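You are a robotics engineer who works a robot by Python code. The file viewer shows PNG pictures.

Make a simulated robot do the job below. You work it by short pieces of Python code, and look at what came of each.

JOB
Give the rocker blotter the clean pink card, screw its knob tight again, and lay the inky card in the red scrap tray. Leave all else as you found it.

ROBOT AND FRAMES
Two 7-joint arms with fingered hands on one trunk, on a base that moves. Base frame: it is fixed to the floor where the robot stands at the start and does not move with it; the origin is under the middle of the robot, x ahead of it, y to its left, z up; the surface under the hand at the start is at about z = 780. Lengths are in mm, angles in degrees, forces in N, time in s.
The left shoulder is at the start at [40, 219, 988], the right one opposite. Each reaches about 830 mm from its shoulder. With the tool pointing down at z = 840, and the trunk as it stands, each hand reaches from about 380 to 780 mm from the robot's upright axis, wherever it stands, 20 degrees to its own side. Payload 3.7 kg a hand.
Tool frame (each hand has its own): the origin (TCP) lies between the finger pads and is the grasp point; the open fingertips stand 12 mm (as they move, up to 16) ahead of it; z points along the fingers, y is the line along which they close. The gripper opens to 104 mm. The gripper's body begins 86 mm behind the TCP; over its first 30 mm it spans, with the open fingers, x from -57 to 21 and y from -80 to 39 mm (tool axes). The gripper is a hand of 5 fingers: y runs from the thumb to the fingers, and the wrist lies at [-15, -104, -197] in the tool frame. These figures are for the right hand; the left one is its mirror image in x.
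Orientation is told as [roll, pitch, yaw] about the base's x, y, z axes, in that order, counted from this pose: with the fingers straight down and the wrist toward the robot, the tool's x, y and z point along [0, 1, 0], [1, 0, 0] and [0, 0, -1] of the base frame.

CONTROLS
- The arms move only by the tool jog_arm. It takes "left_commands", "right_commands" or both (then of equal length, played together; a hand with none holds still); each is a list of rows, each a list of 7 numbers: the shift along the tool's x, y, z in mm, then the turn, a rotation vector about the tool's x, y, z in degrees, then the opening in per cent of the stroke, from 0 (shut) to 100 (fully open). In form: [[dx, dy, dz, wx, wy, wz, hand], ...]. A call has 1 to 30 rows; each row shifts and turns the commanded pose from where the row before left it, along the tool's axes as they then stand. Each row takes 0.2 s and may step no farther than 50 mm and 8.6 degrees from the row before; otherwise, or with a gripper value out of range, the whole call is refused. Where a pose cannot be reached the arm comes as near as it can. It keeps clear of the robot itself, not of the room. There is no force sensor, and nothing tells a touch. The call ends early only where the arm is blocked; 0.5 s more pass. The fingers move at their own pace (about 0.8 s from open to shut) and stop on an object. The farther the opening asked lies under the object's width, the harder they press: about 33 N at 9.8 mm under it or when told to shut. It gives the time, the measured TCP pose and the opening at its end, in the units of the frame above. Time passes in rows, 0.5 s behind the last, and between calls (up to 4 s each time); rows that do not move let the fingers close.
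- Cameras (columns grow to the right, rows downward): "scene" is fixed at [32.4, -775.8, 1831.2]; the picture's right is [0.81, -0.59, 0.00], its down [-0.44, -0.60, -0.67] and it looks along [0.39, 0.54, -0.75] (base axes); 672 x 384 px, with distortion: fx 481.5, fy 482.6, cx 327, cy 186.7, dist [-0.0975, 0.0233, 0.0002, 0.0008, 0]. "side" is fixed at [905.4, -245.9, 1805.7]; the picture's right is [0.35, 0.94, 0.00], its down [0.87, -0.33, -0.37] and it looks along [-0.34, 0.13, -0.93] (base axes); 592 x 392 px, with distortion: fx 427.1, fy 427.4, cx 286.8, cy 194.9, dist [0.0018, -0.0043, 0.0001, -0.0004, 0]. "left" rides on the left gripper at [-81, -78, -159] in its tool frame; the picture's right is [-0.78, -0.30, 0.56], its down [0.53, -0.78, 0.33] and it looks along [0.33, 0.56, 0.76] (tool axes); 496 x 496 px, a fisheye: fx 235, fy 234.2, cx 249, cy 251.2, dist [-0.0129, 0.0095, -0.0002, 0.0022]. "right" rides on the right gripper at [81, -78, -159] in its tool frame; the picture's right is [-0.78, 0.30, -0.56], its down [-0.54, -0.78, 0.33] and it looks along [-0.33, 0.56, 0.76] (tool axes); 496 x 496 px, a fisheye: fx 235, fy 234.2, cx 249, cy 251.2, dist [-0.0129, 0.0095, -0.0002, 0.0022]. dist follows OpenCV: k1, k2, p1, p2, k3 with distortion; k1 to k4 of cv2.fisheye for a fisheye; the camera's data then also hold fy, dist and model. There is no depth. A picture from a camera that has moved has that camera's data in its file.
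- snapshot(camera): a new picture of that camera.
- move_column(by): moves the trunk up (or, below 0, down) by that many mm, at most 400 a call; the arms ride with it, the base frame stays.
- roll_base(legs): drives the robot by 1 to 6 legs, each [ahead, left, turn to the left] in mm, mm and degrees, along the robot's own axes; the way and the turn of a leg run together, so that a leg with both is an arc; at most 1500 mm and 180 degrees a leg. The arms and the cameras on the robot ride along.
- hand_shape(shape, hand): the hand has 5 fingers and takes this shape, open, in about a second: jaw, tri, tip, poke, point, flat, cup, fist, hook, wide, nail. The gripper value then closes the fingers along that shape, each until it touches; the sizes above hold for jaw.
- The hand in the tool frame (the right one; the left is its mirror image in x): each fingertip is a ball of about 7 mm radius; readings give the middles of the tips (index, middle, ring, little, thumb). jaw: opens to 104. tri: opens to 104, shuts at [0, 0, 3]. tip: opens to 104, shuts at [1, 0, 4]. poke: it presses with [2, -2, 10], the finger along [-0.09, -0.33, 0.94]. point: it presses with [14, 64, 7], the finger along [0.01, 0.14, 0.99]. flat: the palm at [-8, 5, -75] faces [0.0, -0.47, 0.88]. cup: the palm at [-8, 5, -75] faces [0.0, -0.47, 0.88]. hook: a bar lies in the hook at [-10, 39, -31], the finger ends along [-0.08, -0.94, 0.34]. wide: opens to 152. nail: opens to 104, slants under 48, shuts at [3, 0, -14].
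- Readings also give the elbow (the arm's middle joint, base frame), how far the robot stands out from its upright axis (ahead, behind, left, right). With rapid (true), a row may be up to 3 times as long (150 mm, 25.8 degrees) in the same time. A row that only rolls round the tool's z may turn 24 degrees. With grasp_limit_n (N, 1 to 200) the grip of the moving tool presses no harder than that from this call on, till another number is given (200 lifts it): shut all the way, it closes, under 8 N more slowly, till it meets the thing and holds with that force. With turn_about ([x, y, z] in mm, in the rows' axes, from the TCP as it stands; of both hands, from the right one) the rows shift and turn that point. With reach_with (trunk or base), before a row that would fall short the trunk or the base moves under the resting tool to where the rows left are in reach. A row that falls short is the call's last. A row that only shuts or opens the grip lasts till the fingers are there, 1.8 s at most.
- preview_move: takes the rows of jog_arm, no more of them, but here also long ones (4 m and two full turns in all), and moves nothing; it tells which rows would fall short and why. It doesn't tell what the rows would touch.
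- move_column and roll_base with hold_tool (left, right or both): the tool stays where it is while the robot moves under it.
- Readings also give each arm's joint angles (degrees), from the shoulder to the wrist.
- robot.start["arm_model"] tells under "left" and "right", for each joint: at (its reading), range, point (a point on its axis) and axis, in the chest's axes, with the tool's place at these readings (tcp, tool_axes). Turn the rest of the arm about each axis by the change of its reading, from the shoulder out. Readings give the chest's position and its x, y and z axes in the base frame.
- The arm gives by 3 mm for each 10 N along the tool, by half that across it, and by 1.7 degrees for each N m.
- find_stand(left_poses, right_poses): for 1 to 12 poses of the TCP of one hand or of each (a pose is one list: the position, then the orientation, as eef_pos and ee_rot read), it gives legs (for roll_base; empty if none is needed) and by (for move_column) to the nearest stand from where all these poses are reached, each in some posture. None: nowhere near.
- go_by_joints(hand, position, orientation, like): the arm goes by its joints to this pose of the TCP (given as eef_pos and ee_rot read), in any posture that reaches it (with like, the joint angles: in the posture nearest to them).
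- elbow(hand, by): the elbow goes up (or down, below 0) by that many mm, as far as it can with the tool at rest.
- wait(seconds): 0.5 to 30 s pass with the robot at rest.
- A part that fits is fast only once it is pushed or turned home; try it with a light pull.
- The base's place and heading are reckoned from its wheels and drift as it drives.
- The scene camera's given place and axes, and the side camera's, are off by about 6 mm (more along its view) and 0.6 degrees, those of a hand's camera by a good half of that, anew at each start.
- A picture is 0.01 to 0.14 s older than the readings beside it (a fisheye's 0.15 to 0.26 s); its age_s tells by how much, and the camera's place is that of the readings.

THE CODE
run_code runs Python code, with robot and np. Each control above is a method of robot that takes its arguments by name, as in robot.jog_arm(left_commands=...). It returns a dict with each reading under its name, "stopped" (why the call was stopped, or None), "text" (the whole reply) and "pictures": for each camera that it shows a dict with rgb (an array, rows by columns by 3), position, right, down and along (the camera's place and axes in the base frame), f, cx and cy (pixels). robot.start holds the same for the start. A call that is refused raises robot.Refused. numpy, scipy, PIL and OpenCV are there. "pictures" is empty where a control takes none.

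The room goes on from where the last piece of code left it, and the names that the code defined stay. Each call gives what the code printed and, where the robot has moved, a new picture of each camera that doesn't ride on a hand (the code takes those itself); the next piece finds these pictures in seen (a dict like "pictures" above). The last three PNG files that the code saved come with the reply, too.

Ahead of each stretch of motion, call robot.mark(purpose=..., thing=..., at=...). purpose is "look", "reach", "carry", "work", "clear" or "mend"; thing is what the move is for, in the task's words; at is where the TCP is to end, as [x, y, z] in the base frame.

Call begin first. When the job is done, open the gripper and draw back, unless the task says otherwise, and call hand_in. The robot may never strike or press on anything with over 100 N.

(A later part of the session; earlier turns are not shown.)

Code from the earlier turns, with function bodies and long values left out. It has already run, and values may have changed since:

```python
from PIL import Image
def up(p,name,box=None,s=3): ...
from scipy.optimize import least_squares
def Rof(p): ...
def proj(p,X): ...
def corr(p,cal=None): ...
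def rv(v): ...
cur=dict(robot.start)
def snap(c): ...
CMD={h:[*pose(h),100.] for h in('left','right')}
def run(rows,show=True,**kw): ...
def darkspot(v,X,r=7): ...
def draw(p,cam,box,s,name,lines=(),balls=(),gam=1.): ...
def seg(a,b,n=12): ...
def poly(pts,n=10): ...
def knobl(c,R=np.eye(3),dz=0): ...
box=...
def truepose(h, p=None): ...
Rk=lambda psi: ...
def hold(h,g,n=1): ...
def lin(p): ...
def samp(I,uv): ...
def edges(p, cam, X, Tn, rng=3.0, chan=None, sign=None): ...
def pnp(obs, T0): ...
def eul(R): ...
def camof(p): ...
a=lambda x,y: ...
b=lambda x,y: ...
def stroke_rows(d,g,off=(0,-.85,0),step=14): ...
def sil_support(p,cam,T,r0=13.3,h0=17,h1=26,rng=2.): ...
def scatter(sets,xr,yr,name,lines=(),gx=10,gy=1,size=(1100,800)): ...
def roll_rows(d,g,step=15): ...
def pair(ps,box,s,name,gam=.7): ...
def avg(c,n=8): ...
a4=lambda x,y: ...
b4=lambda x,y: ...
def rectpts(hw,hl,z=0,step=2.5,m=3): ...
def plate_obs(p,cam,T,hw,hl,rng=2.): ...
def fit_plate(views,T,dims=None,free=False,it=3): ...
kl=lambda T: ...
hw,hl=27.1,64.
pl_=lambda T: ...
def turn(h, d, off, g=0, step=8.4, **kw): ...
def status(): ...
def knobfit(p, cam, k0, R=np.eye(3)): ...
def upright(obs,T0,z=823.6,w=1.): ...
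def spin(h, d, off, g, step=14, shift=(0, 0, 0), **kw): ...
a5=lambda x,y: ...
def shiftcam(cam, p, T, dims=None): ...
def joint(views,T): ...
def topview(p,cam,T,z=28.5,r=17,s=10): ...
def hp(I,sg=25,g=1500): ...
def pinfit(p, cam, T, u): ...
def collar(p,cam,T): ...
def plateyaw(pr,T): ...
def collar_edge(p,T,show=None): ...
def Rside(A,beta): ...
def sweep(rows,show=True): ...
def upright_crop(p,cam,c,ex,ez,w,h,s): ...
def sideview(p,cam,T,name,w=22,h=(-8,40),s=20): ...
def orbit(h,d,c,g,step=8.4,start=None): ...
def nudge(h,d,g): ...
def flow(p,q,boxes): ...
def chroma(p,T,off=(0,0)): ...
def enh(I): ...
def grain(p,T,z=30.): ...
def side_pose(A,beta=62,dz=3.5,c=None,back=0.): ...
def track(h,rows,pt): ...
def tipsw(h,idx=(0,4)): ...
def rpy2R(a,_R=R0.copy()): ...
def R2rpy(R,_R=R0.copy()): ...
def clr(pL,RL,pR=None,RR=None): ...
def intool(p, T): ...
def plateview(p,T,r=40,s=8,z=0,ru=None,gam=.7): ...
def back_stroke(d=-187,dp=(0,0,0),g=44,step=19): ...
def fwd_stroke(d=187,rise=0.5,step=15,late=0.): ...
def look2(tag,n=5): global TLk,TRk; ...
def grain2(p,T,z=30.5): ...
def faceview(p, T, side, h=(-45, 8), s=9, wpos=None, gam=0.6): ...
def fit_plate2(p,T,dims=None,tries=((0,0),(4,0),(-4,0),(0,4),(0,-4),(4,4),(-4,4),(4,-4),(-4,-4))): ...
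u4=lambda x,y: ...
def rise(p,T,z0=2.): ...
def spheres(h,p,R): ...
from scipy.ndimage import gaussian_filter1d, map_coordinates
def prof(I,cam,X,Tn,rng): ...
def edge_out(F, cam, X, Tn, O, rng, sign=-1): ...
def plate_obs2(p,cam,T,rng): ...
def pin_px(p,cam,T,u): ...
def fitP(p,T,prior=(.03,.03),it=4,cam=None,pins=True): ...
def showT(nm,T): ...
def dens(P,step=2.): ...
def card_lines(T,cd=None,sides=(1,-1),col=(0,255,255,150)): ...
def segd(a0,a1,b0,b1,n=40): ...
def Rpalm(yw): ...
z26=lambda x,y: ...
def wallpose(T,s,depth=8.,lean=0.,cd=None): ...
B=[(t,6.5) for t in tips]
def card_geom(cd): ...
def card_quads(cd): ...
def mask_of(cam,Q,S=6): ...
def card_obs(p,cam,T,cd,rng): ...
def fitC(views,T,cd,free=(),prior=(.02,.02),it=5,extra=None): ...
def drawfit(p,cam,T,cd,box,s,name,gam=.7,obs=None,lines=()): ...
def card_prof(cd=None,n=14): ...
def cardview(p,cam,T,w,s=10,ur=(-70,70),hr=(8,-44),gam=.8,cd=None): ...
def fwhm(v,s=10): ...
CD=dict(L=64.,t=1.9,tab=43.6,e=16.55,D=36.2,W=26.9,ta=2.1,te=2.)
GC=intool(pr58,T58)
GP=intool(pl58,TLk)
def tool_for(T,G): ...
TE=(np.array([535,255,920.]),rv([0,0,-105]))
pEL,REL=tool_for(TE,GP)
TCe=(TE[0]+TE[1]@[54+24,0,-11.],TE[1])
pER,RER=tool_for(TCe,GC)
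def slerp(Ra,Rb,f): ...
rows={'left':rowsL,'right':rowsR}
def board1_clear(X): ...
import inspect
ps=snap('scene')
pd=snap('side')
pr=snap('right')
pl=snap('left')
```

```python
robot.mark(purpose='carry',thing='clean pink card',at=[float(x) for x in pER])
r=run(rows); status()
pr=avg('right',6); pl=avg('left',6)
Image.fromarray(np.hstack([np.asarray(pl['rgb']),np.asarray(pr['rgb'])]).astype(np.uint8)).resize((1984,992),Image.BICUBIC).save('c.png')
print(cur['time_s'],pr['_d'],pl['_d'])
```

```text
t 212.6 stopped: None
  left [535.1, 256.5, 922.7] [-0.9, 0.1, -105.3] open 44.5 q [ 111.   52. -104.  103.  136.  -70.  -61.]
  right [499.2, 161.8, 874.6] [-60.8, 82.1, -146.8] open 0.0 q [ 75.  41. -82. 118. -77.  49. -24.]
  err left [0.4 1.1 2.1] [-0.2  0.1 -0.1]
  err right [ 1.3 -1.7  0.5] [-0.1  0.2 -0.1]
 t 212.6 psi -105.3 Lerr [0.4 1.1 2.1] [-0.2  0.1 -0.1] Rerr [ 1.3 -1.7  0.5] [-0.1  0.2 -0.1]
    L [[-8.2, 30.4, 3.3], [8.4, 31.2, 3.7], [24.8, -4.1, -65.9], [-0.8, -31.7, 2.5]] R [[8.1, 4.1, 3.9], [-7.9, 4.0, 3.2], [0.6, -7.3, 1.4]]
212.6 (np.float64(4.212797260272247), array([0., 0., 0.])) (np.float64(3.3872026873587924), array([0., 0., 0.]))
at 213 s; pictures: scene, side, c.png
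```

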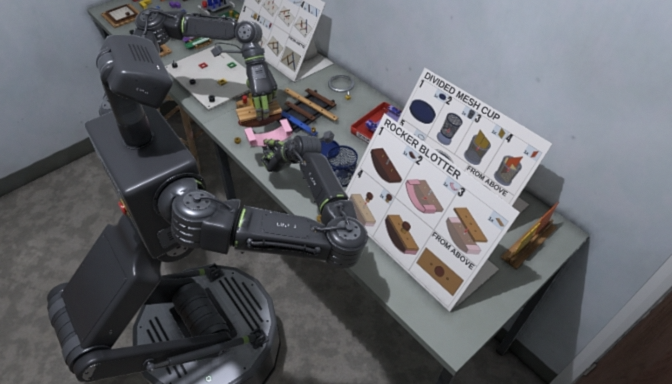

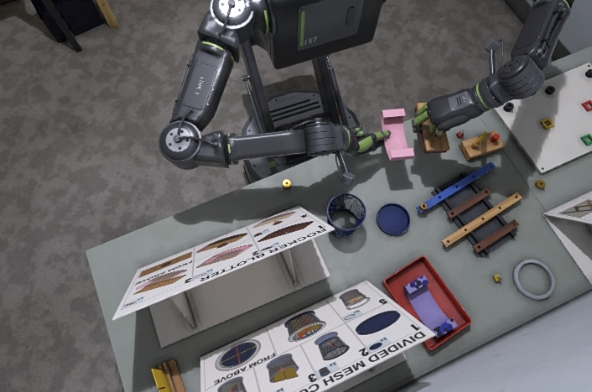

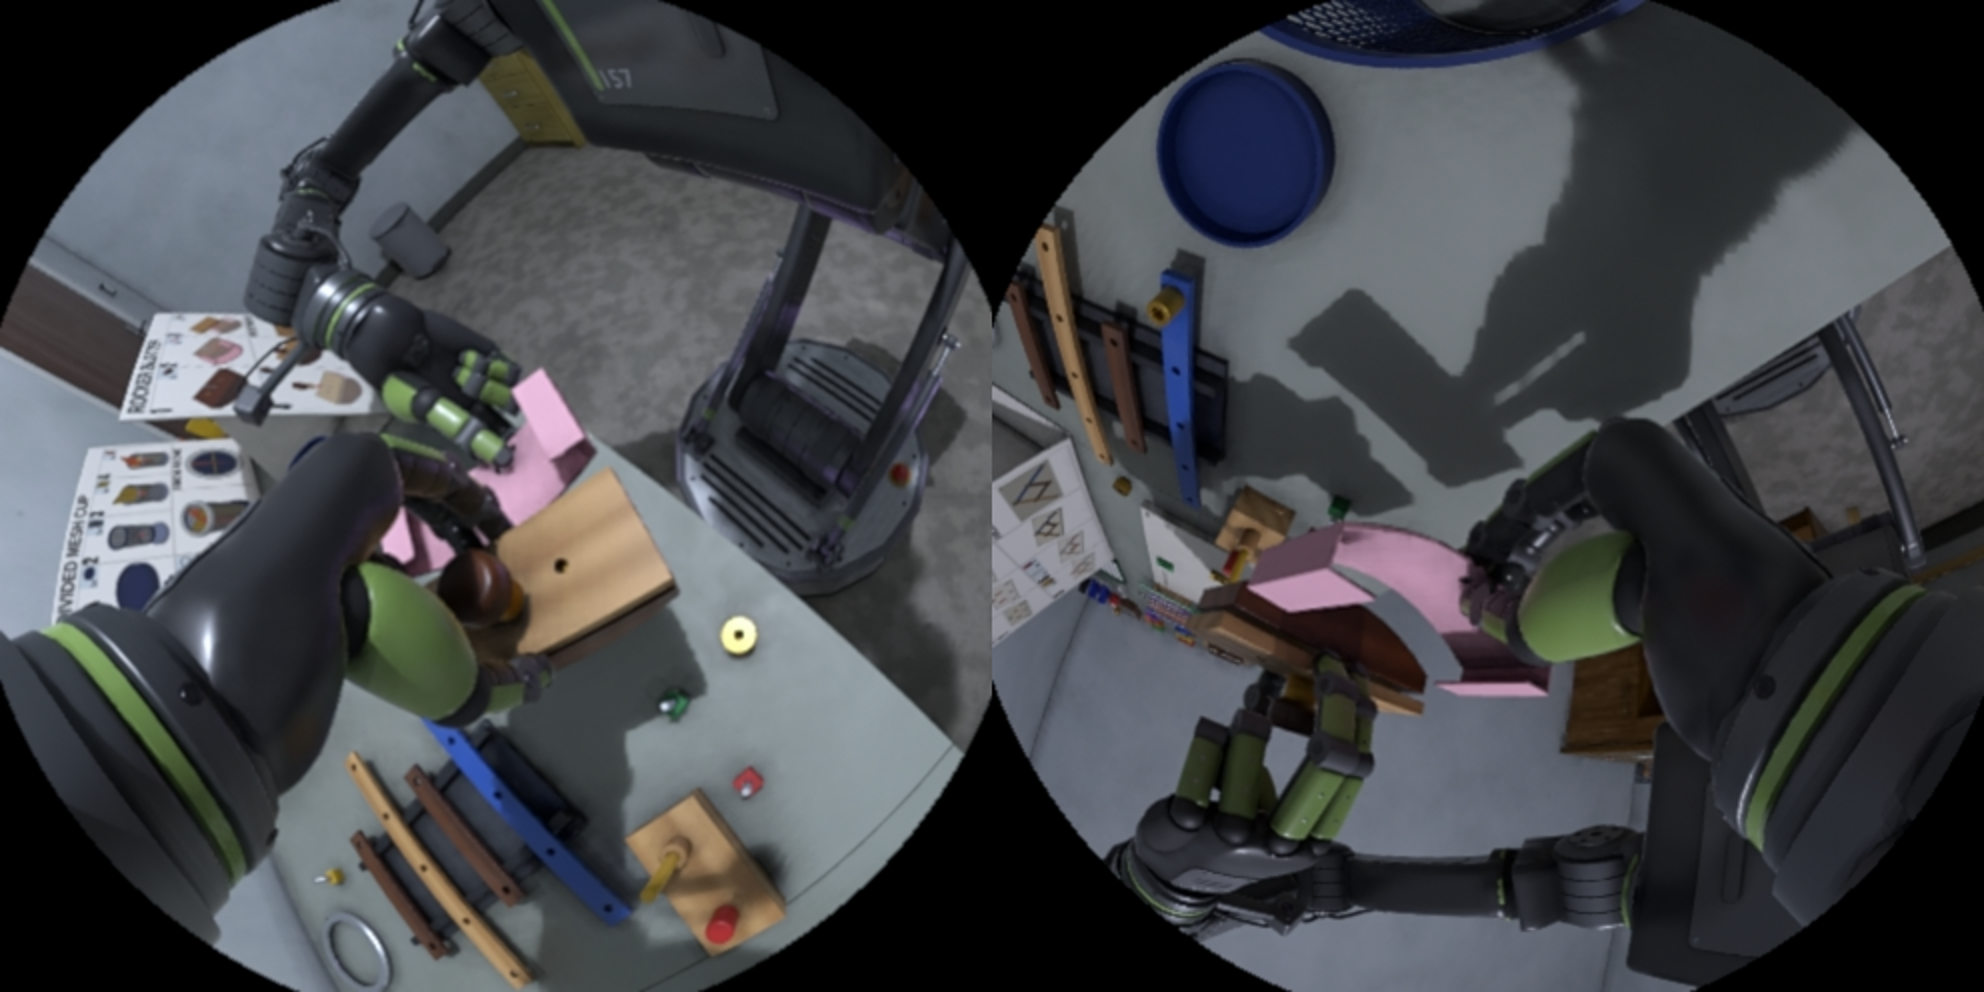

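```python
pr=avg('right',24); pl=avg('left',24); print(cur['time_s'])
cR=corr(pr); cL=corr(pl)
TPl=fitP(pl,TE); showT('plate L',TPl); g=intool(pl,TPl); print('GP',g[0].round(2),np.round(eul(g[1]@GP[1].T),2))
TCr,_=fitC([(pr,cR)],TCe,CD); print('card R',TCr[0].round(1),np.round(eul(TCr[1]),1),fitC.info); obsR=fitC.obs[0][2]
g2=intool(pr,TCr); print('GC',g2[0].round(2),np.round(eul(g2[1]@GC[1].T),2))
TCl,_=fitC([(pl,cL)],TCr,CD); print('card L',TCl[0].round(1),np.round(eul(TCl[1]),1),fitC.info); obsL=fitC.obs[0][2]
def box_lines(T,hw_,hl_,h0,h1,col):
    out=[]
    for h in(h0,h1): out.append((dens([[-hw_,-hl_,h],[hw_,-hl_,h],[hw_,hl_,h],[-hw_,hl_,h],[-hw_,-hl_,h]])@T[1].T+T[0],col))
    for a in(-1,1):
        for b in(-1,1): out.append((dens([[a*hw_,b*hl_,h0],[a*hw_,b*hl_,h1]])@T[1].T+T[0],col))
    return out
drawfit(pr,cR,TCr,CD,np.array([90,245,300,375]),8,'a.png',obs=obsR,lines=box_lines(TPl,hw,hl,0,-7.3,(255,255,0,120)))
drawfit(pl,cL,TCl,CD,np.array([180,175,350,345]),7,'b.png',obs=obsL,lines=box_lines(TPl,hw,hl,0,-7.3,(255,255,0,120)))
draw(pr,cR,np.array([90,245,300,375]),8,'c.png',gam=.6)
```

```text
212.6
plate L [534.4 256.6 921.2] [   0.2   -0.5 -104.7] (0.1, 71, 1)
GP [0.5 0.4 0.9] [-0.2  0.1 -0.3]
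card R [518.2 180.  911. ] [  -0.8    0.1 -104.1] (0.19, [141])
GC [ 14.5 -38.3  12.8] [ 0.4 -1.1  0.5]
card L [517.4 175.4 909.2] [   0.2    0.6 -104.1] (0.14, [92])
at 213 s; pictures: a.png, b.png, c.png
```

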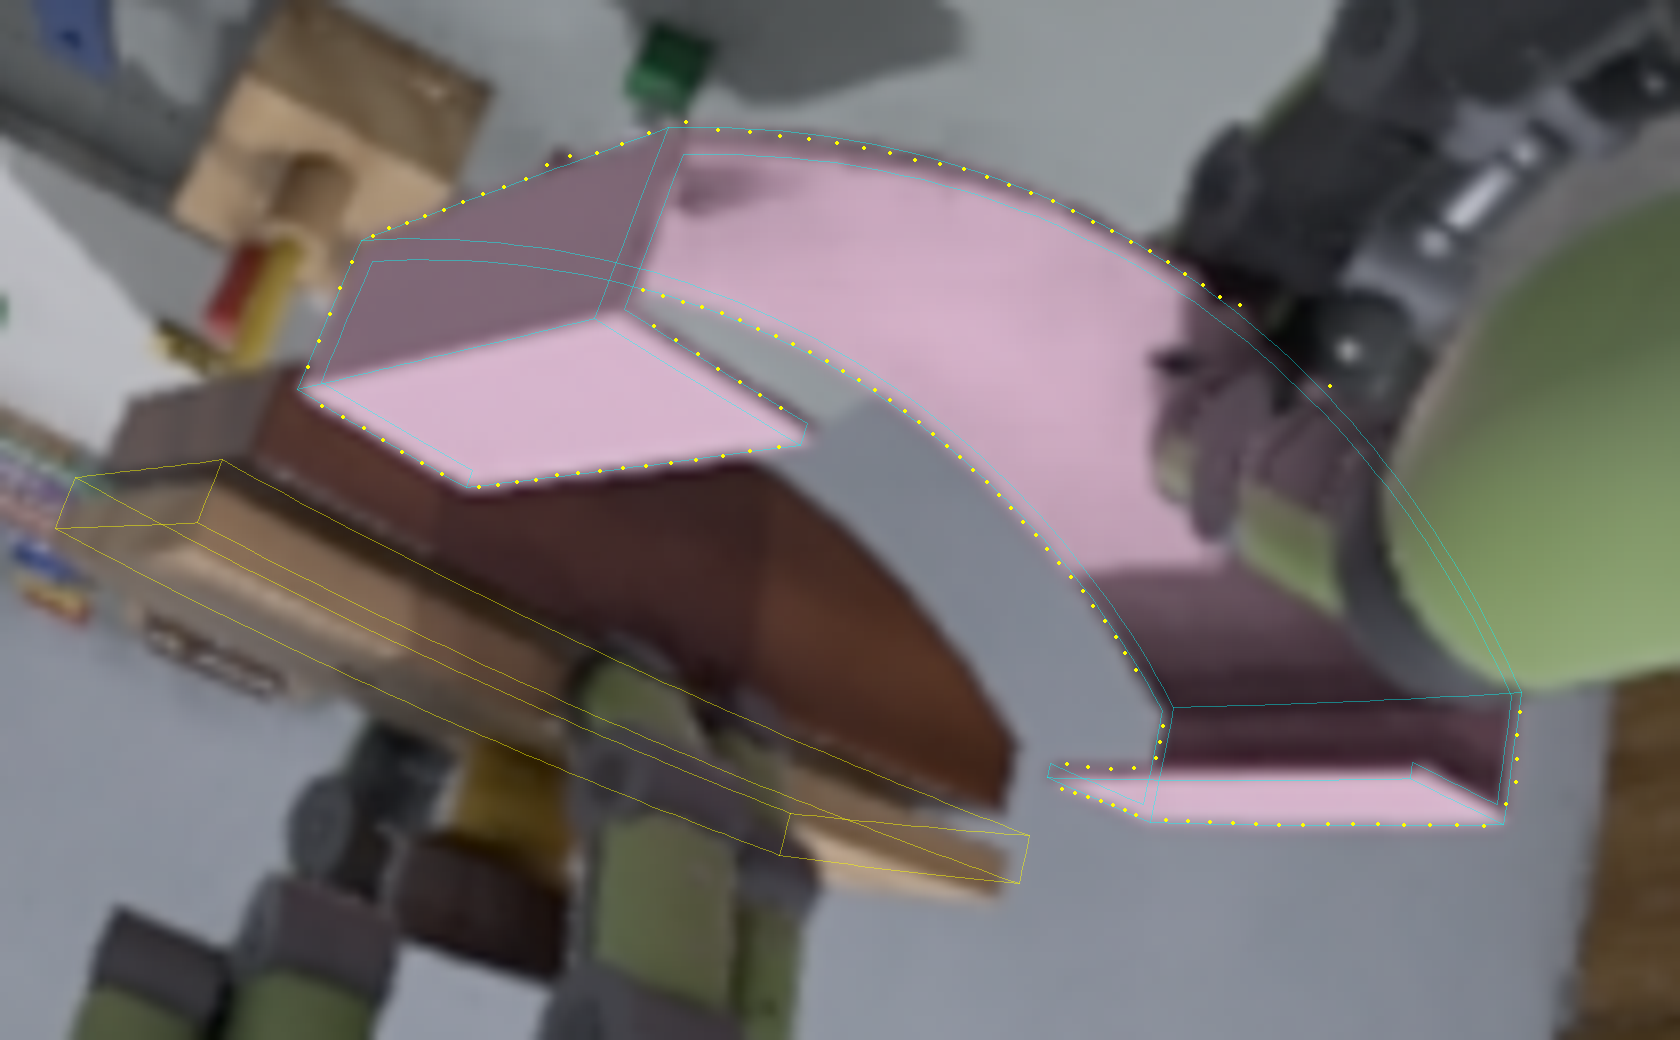

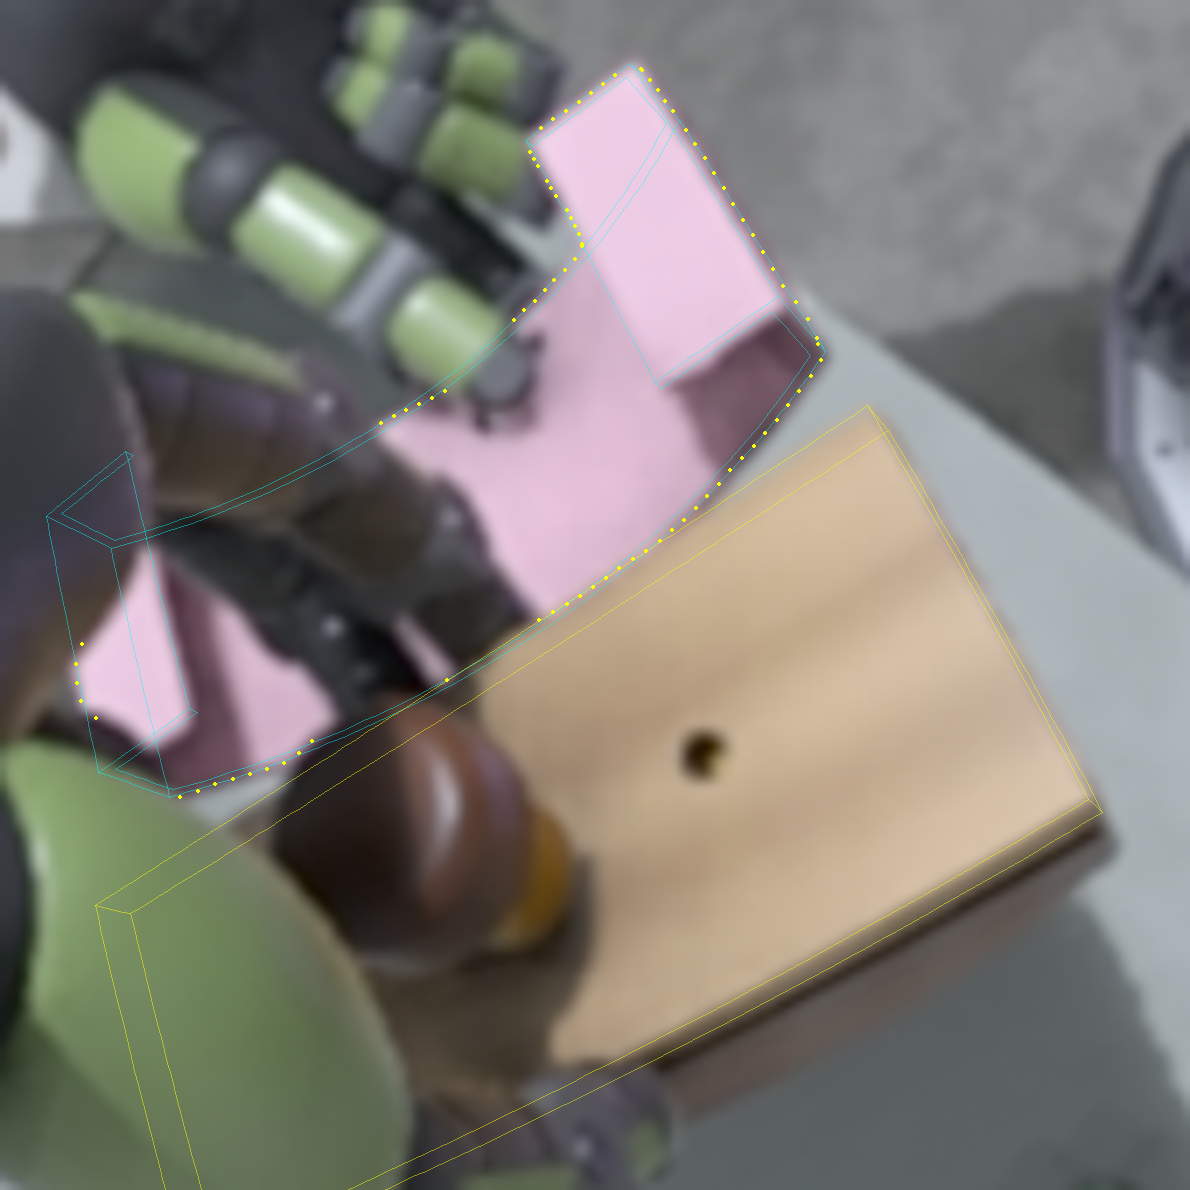

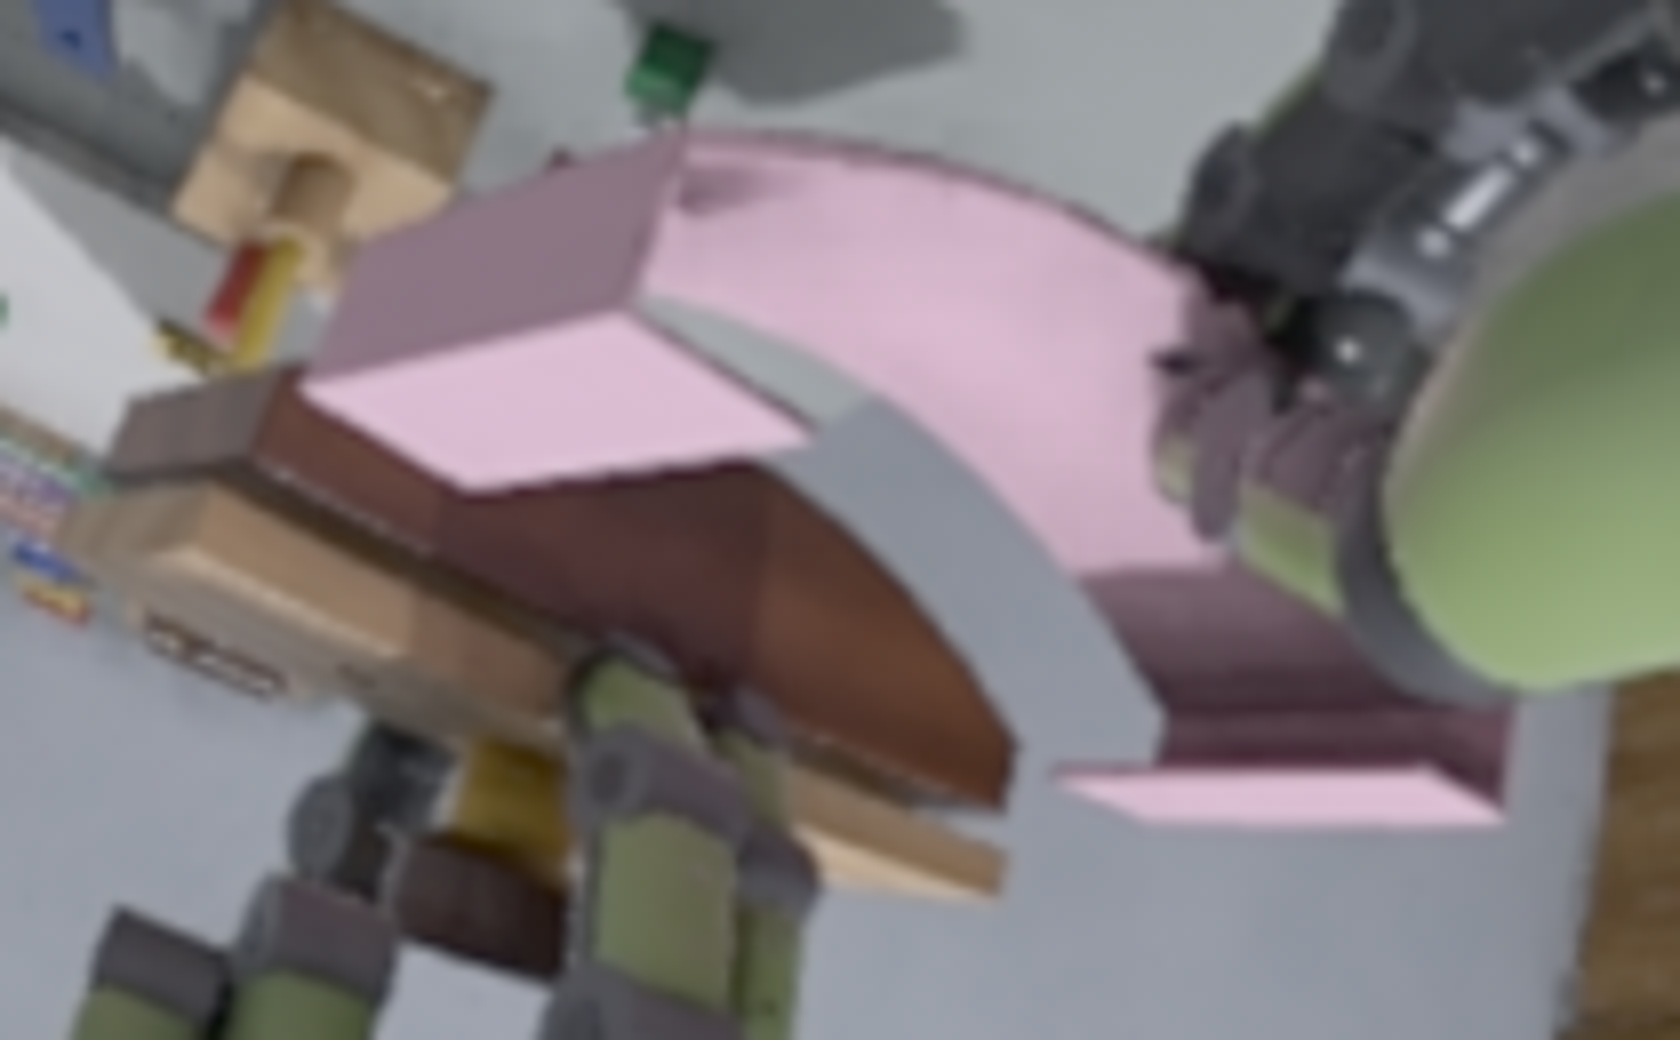

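```python
RD=dict(L=61.5,W=27.,e=12.,D=30.,hw=27.1,hl=64.,pt=7.3)
def arc_pts(rd,u,w):
    s=rd['D']-rd['e']; R=(rd['L']**2+s*s)/(2*s); return np.c_[np.full(len(u),w),u,-rd['D']+R-np.sqrt(R*R-u*u)]
def seg(a,b,n,m=.12): 
    t=np.linspace(m,1-m,n)[:,None]; return np.array(a,float)*(1-t)+np.array(b,float)*t
def curvesR(rd):
    L,W,e=rd['L'],rd['W'],rd['e']; a,b,t=rd['hw'],rd['hl'],rd['pt']
    K={'top':seg([W,L,0],[W,-L,0],40,.02),'nv':seg([W,L,0],[W,L,-e],6,.2),'fv':seg([W,-L,0],[W,-L,-e],5,.25),'arc':arc_pts(rd,np.linspace(L-2,-L+2,40),W),
       'etop':seg([W,L,0],[-W,L,0],10),'ebot':seg([W,L,-e],[-W,L,-e],10),'ev':seg([-W,L,0],[-W,L,-e],5,.25)}
    P={'ptop':seg([a,b,0],[a,-b,0],40,.02),'pbot':seg([a,b,-t],[a,-b,-t],40,.02),'pnv':seg([a,b,0],[a,b,-t],4,.3),'pfv':seg([a,-b,0],[a,-b,-t],3,.3),
       'pebot':seg([a,b,-t],[-a,b,-t],10),'pfe':seg([a,-b,0],[-a,-b,0],12,.08),'pback':seg([-a,b,0],[-a,-b,0],30,.03),'pev':seg([-a,b,0],[-a,b,-t],3,.3),'petop':seg([a,b,0],[-a,b,0],10)}
    return K,P
def cedge(p,cam,X,rng,gam=1.):
    uv=proj(cam,X); t=np.gradient(uv,axis=0); t/=np.linalg.norm(t,axis=1)[:,None]; n=np.c_[-t[:,1],t[:,0]]
    I=255*(np.clip(np.asarray(p['rgb'],float),0,255)/255)**gam; s=np.arange(-rng-1,rng+1.01,.1); al=np.array([-.7,0,.7]); G=uv[:,None,None,:]+s[None,:,None,None]*n[:,None,None,:]+al[None,None,:,None]*t[:,None,None,:]
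    V=np.stack([map_coordinates(I[...,c],[G[...,1],G[...,0]],order=3,mode='nearest').mean(2) for c in range(3)],-1)
    D=np.linalg.norm(gaussian_filter1d(V,3,axis=1,order=1)*10,axis=2); D[:,:10]=0; D[:,-10:]=0; k=D.argmax(1)
    return uv+s[k][:,None]*n,n,np.where((k>10)&(k<len(s)-11),D.max(1),0)
# initial guess from hand-picked corners in the 8x crop
b0=np.array([90,245]); px=lambda x,y:(np.array([x,y])+.5)/8-.5+b0
L_,W_,e_=61.5,27,12
XK=np.array([[W_,L_,0],[W_,-L_,0],[W_,-L_,-e_],[-W_,L_,0],[-W_,L_,-e_]]); uK=np.array([px(250,462),px(1003,812),px(1018,745),px(103,474),px(130,402)])
XP=np.array([[hw,hl,-7.3],[hw,hl,0],[hw,-hl,-7.3],[hw,-hl,0]]); uP=np.array([px(213,484),px(192,548),px(1008,850),px(998,899)])
def f(x):
    R=rv(x[3:6])@TPl[1]; t=TPl[0]+x[:3]
    return np.r_[(proj(cR,(XK+[0,0,x[6]])@R.T+t)-uK).ravel(),(proj(cR,XP@R.T+t)-uP).ravel()]
s=least_squares(f,np.r_[np.zeros(6),-12]); print(s.x.round(2),np.abs(s.fun).max().round(2))
TPr=(TPl[0]+s.x[:3],rv(s.x[3:6])@TPl[1]); TKr=(TPr[0]+TPr[1]@[0,0,s.x[6]],TPr[1])
K,P=curvesR(RD)
im=draw(pr,cR,np.array([90,275,240,375]),11,None,gam=.6,lines=[(v@TKr[1].T+TKr[0],(0,255,255,140)) for v in K.values()]+[(v@TPr[1].T+TPr[0],(255,255,0,140)) for v in P.values()]); im.save('a.png')
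def rel(A,B): return A[1].T@(B[0]-A[0]),A[1].T@B[1]
def srel(nm,A,B):
    t,R=rel(A,B); print(nm,t.round(2),np.round(eul(R),2))
srel('card in plate (R cam)',TPr,TCr); srel('card in plate (L cam)',TPl,TCl)
```

```text
[ -0.7   6.4   1.8   0.2   0.1  -0.  -11.7] 0.67
card in plate (R cam) [ 84.2   6.2 -12.5] [-0.9  0.4  0.7]
card in plate (L cam) [ 82.8   4.1 -12.8] [-0.   1.1  0.6]
at 213 s; pictures: a.png
```

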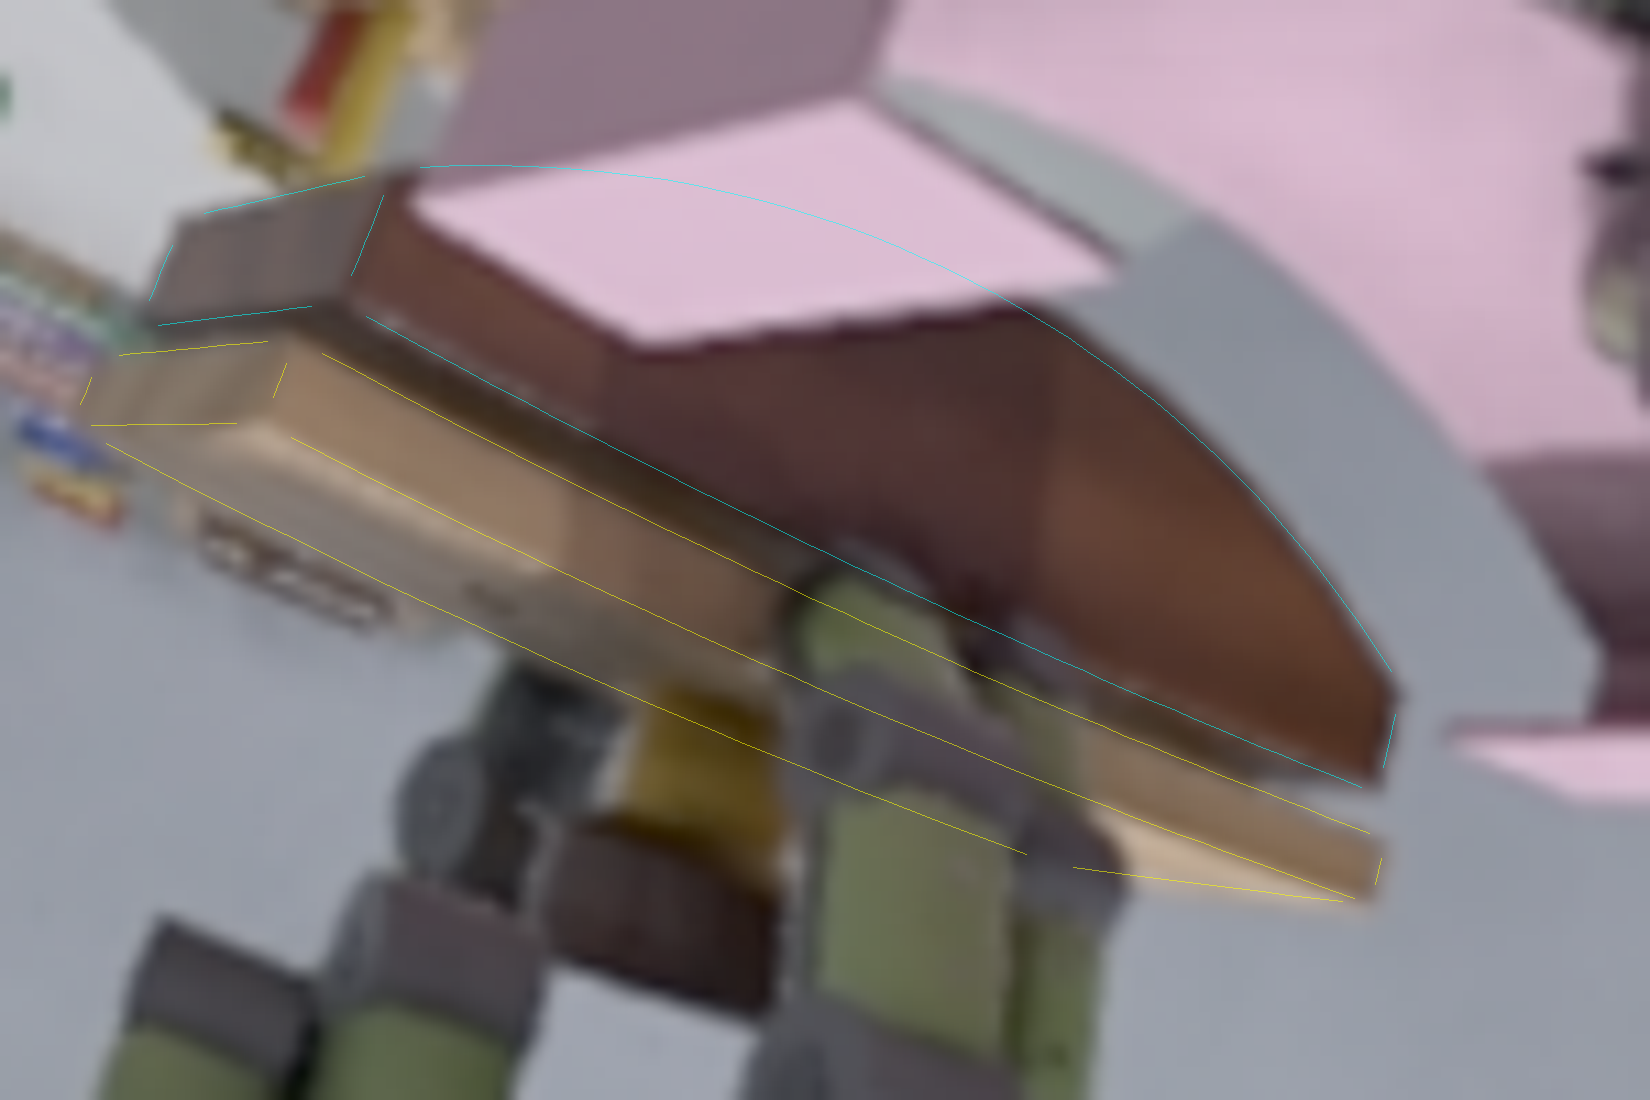

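```python
def movecam(cam,x,c):
    q=dict(cam); R=rv(x[3:6]); q['position']=c+R@(np.array(cam['position'])-c)+x[:3]; q['right'],q['down'],q['along']=Rof(cam)@R.T; return q
def obsRK(p,cam,TP,TK,TC,rd,rng,thr=4.,skip=()):
    K,P=curvesR(rd); inside=mask_of(cam,card_quads(CD)@TC[1].T+TC[0]); O=[]
    for grp,Dct,T in(('K',K,TK),('P',P,TP)):
        for k,v in Dct.items():
            if k in('pev','petop','pback','ev') or k in skip: continue
            X=v@T[1].T+T[0]; e,n,g=cedge(p,cam,X,rng); uv=proj(cam,X); ok=(g>thr)&~inside(uv)&~inside(uv+2.5*n)&~inside(uv-2.5*n)
            if k in('top','ptop','pbot'): ok&=(v[:,1]>28)|(v[:,1]<-22)
            if k=='top': ok&=v[:,1]<-42
            if k=='pfe': ok&=v[:,0]>-12
            O.append((grp,k,np.where(ok)[0],e[ok],n[ok]))
    return O
def obsLK(p,cam,TK,rd,rng):
    L,W,e=rd['L'],rd['W'],rd['e']; X=curvesL(rd); O=[]
    for k,v in X.items():
        e_,n,g=cedge(p,cam,v@TK[1].T+TK[0],rng); ok=g>4; O.append((k,np.where(ok)[0],e_[ok],n[ok]))
    return O
def curvesL(rd):
    L,W,e=rd['L'],rd['W'],rd['e']
    return {'top':seg([-W,-L,0],[-W,-15,0],10,.1),'v':seg([-W,-L,0],[-W,-L,-e],4,.35),'arc':arc_pts(rd,np.linspace(-L+2,-50,5),-W)}
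def bundle(pr,pl,TP,hK,TC,dx=None,rd=RD,cd=CD,free=(),it=4,show=True,skip=(),sig=.4):
    cR0=corr(pr); cL=corr(pl); c=TP[0].copy(); X0=rectpts(hw,hl)[0]
    x=np.r_[np.zeros(6) if dx is None else dx,np.zeros(12),hK,0,0,0,np.zeros(len(free))]; P0=card_geom(cd)[0]
    def un_(x):
        cam=movecam(cR0,x[:6],c); Tp=(TP[0]+x[6:9],rv(x[9:12])@TP[1]); Tc=(TC[0]+x[12:15],rv(x[15:18])@TC[1]); Tk=(Tp[0]+Tp[1]@[0,x[21],x[18]],Tp[1]@rv([x[19],x[20],0]))
        r_=dict(rd); c_=dict(cd)
        for j,f in enumerate(free):
            if f[0]=='c': c_[f[1:]]+=x[22+j]
            else: r_[f[1:]]+=x[22+j]
        return cam,Tp,Tk,Tc,r_,c_
    for k in range(it):
        rng=3. if k==0 else 2. if k==1 else 1.3; cam,Tp,Tk,Tc,r_,c_=un_(x)
        oCR=card_obs(pr,cam,Tc,c_,rng); oCL=card_obs(pl,cL,Tc,c_,rng); oP=plate_obs2(pl,cL,Tp,rng); oR=obsRK(pr,cam,Tp,Tk,Tc,r_,min(rng,1.5),skip=skip); oL=obsLK(pl,cL,Tk,r_,1.5); pin=pin_px(pl,cL,Tp,-28)
        def f(x,parts=False):
            cam,Tp,Tk,Tc,r_,c_=un_(x); Pc=card_geom(c_)[0] if any(a[0]=='c' for a in free) else P0; K,P=curvesR(r_); KL=curvesL(r_); Xp=X0*[r_['hw']/hw,r_['hl']/hl,1]
            d=lambda cm,X,T,e,n:((proj(cm,X@T[1].T+T[0])-e)*n).sum(1) if len(e) else np.zeros(0)
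            D={'cR':d(cam,Pc[oCR[0]],Tc,*oCR[1:]),'cL':d(cL,Pc[oCL[0]],Tc,*oCL[1:]),'pL':d(cL,Xp[oP[0]],Tp,*oP[1:])}
            for g,k_,i,e,n in oR: D[k_]=d(cam,(K if g=='K' else P)[k_][i],Tk if g=='K' else Tp,e,n)
            for k_,i,e,n in oL: D['L'+k_]=.5*d(cL,KL[k_][i],Tk,e,n)
            if pin is not None: D['pin']=proj(cL,Tp[0]+Tp[1]@[0,-28,0])[0]-pin
            D['prior']=np.r_[x[:3]*.03,x[3:6]*.3,x[19:22]*[.3,.3,1.],x[22:]*sig]
            return D if parts else np.concatenate(list(D.values()))
        s=least_squares(f,x,loss='soft_l1',f_scale=.25); x=s.x
    cam,Tp,Tk,Tc,r_,c_=un_(x); B=dict(cam=cam,cL=cL,TP=Tp,TK=Tk,TC=Tc,rd=r_,cd=c_,x=x,oR=oR,oCR=oCR,oCL=oCL,oP=oP,oL=oL,pr=pr,pl=pl)
    if show:
        print({k:(len(v),round(float(np.mean(v)),2),round(float(np.std(v)),2)) for k,v in f(x,True).items() if len(v)})
        print('cam',x[:6].round(2),'rocker',x[18:22].round(2),{f_:round(float((c_ if f_[0]=='c' else r_)[f_[1:]]),2) for f_ in free}); srel('card in plate',Tp,Tc); srel('card in rocker',Tk,Tc)
    return B
dx0=np.r_[(TPl[0]-TPr[0])*.8,0,0,0]
B=bundle(pr,pl,TPl,-11.7,TCl,dx0)
B2=bundle(pr,pl,B['TP'],B['x'][18],B['TC'],B['x'][:6],free=('rL','re','rD','rW','rhl','rhw','rpt'))
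B3=bundle(pr,pl,B['TP'],B['x'][18],B['TC'],B['x'][:6],free=('rL','re','rD','rW','rhl','rhw','rpt','cL','cW','ce','cD','cta','ctab'))
def showB(B,box=(90,275,240,375),s=11,name='a.png',gam=.6):
    box=np.array(box); K,P=curvesR(B['rd']); TK,TP=B['TK'],B['TP']
    im=drawfit(B['pr'],B['cam'],B['TC'],B['cd'],box,s,name,gam=gam,obs=np.vstack([o[3] for o in B['oR']]+[B['oCR'][1]]),lines=[(v@TK[1].T+TK[0],(255,80,80,160)) for v in K.values()]+[(v@TP[1].T+TP[0],(255,255,0,100)) for v in P.values()])
showB(B2)
box=np.array([230,175,350,325]); drawfit(pl,B2['cL'],B2['TC'],B2['cd'],box,9,'b.png',obs=np.vstack([B2['oCL'][1],B2['oP'][1]]+[o[2] for o in B2['oL']]),lines=box_lines(B2['TP'],B2['rd']['hw'],B2['rd']['hl'],0,-7.3,(255,255,0,100))+[(v@B2['TK'][1].T+B2['TK'][0],(255,80,80,160)) for v in curvesL(B2['rd']).values()])
```

```text
Traceback (most recent call last):
  File "code147", line 51, in <module>
    B=bundle(pr,pl,TPl,-11.7,TCl,dx0)
  File "code147", line 44, in bundle
    s=least_squares(f,x,loss='soft_l1',f_scale=.25); x=s.x
  File "code147", line 39, in f
    for g,k_,i,e,n in oR: D[k_]=d(cam,(K if g=='K' else P)[k_][i],Tk if g=='K' else Tp,e,n)
                                ~^^^^^^^^^^^^^^^^^^^^^^^^^^^^^^^^^^^^^^^^^^^^^^^^^^^^^^^^^^
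  File "code147", line 37, in <lambda>
    d=lambda cm,X,T,e,n:((proj(cm,X@T[1].T+T[0])-e)*n).sum(1) if len(e) else np.zeros(0)
                          ~~~~~~~~~~~~~~~~~~~~~~^~
ValueError: operands could not be broadcast together with shapes (4,2) (40,2)
at 213 s; pictures: none, as the robot has not moved
```

```python
def obsRK(p,cam,TP,TK,TC,rd,rng,thr=4.,skip=()):
    K,P=curvesR(rd); ins=mask_of(cam,card_quads(CD)@TC[1].T+TC[0]); inside=lambda uv:np.asarray(ins(uv)).astype(bool); O=[]
    for grp,Dct,T in(('K',K,TK),('P',P,TP)):
        for k,v in Dct.items():
            if k in('pev','petop','pback','ev') or k in skip: continue
            X=v@T[1].T+T[0]; e,n,g=cedge(p,cam,X,rng); uv=proj(cam,X); ok=(g>thr)&~inside(uv)&~inside(uv+2.5*n)&~inside(uv-2.5*n)
            if k in('top','ptop','pbot'): ok&=(v[:,1]>28)|(v[:,1]<-22)
            if k=='top': ok&=v[:,1]<-42
            if k=='pfe': ok&=v[:,0]>-12
            O.append((grp,k,np.where(ok)[0],e[ok],n[ok]))
    return O
B=bundle(pr,pl,TPl,-11.7,TCl,dx0)
B2=bundle(pr,pl,B['TP'],B['x'][18],B['TC'],B['x'][:6],free=('rL','re','rD','rW','rhl','rhw','rpt'))
B3=bundle(pr,pl,B['TP'],B['x'][18],B['TC'],B['x'][:6],free=('rL','re','rD','rW','rhl','rhw','rpt','cL','cW','ce','cD','cta','ctab'))
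def showB(B,box=(90,275,240,375),s=11,name='a.png',gam=.6):
    box=np.array(box); K,P=curvesR(B['rd']); TK,TP=B['TK'],B['TP']
    im=drawfit(B['pr'],B['cam'],B['TC'],B['cd'],box,s,name,gam=gam,obs=np.vstack([o[3] for o in B['oR']]+[B['oCR'][1]]),lines=[(v@TK[1].T+TK[0],(255,80,80,160)) for v in K.values()]+[(v@TP[1].T+TP[0],(255,255,0,100)) for v in P.values()])
def showBL(B2,box=(230,175,350,325),s=9,name='b.png'):
    drawfit(B2['pl'],B2['cL'],B2['TC'],B2['cd'],np.array(box),s,name,obs=np.vstack([B2['oCL'][1],B2['oP'][1]]+[o[2] for o in B2['oL']]),lines=box_lines(B2['TP'],B2['rd']['hw'],B2['rd']['hl'],0,-7.3,(255,255,0,100))+[(v@B2['TK'][1].T+B2['TK'][0],(255,80,80,160)) for v in curvesL(B2['rd']).values()])
showB(B2); showBL(B2)
```

```text
{'cR': (141, -0.03, 0.31), 'cL': (90, 0.07, 0.52), 'pL': (71, -0.01, 0.25), 'top': (4, 0.15, 0.56), 'nv': (6, 0.03, 0.11), 'fv': (5, 0.07, 0.09), 'arc': (19, 0.05, 0.55), 'etop': (10, -0.25, 0.39), 'ebot': (10, 0.32, 0.23), 'ptop': (21, -0.14, 0.4), 'pbot': (22, 0.07, 0.14), 'pnv': (4, -0.38, 0.12), 'pfv': (3, 0.15, 0.05), 'pebot': (10, 0.01, 0.15), 'pfe': (7, -0.01, 0.7), 'Ltop': (10, -0.39, 0.03), 'Larc': (5, 0.21, 0.08), 'pin': (2, 0.26, 0.06), 'prior': (9, 0.01, 0.16)}
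cam [ 0.1 -5.5 -2.2  0.3 -0.  -0.5] rocker [-12.    0.2   1.4  -0.1] {}
card in plate [ 83.    5.1 -13. ] [-0.7  0.6  0.5]
card in rocker [83.   5.2  0.9] [-0.8 -0.8  0.5]
{'cR': (141, -0.01, 0.3), 'cL': (91, 0.09, 0.48), 'pL': (71, 0.03, 0.21), 'top': (5, -0.18, 0.64), 'nv': (6, -0.01, 0.07), 'fv': (5, 0.09, 0.07), 'arc': (18, 0.02, 0.14), 'etop': (10, -0.02, 0.18), 'ebot': (10, 0.05, 0.17), 'ptop': (21, -0.06, 0.38), 'pbot': (23, -0.0, 0.29), 'pnv': (4, -0.21, 0.17), 'pfv': (3, -0.22, 0.08), 'pebot': (10, -0.12, 0.09), 'pfe': (7, 0.1, 0.5), 'Ltop': (10, -0.03, 0.05), 'Lv': (4, 0.15, 0.06), 'Larc': (3, 0.61, 0.09), 'pin': (2, 0.31, 0.22), 'prior': (16, -0.07, 0.28)}
cam [-0.4 -5.  -1.5  0.3 -0.7 -0.4] rocker [-11.9  -0.4  -0.4  -0.7] {'rL': 61.66, 're': 11.56, 'rD': 31.86, 'rW': 26.23, 'rhl': 63.48, 'rhw': 27.16, 'rpt': 7.5}
card in plate [ 83.3   4.8 -12.8] [-0.6  0.3  0.2]
card in rocker [83.3  5.4 -1.4] [-0.2  0.7  0.2]
{'cR': (142, -0.02, 0.32), 'cL': (92, 0.09, 0.47), 'pL': (71, 0.03, 0.21), 'top': (5, -0.2, 0.64), 'nv': (6, -0.01, 0.07), 'fv': (5, 0.1, 0.07), 'arc': (18, 0.02, 0.14), 'etop': (10, -0.02, 0.17), 'ebot': (10, 0.06, 0.19), 'ptop': (20, -0.07, 0.38), 'pbot': (23, -0.0, 0.29), 'pnv': (4, -0.18, 0.15), 'pfv': (3, -0.15, 0.09), 'pebot': (10, -0.12, 0.09), 'pfe': (7, 0.05, 0.47), 'Ltop': (10, -0.02, 0.05), 'Lv': (4, 0.17, 0.05), 'Larc': (3, 0.59, 0.09), 'pin': (2, 0.27, 0.06), 'prior': (22, -0.04, 0.24)}
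cam [-0.2 -4.9 -1.7  0.2 -0.5 -0.1] rocker [-12.   -0.5  -0.3  -0.7] {'rL': 61.84, 're': 11.53, 'rD': 31.87, 'rW': 26.23, 'rhl': 63.68, 'rhw': 27.17, 'rpt': 7.51, 'cL': 64.31, 'cW': 26.86, 'ce': 16.51, 'cD': 36.07, 'cta': 2.02, 'ctab': 43.83}
card in plate [ 83.3   4.9 -12.7] [-0.6  0.2  0.3]
card in rocker [83.3  5.6 -1.1] [-0.1  0.5  0.3]
at 213 s; pictures: a.png, b.png
```

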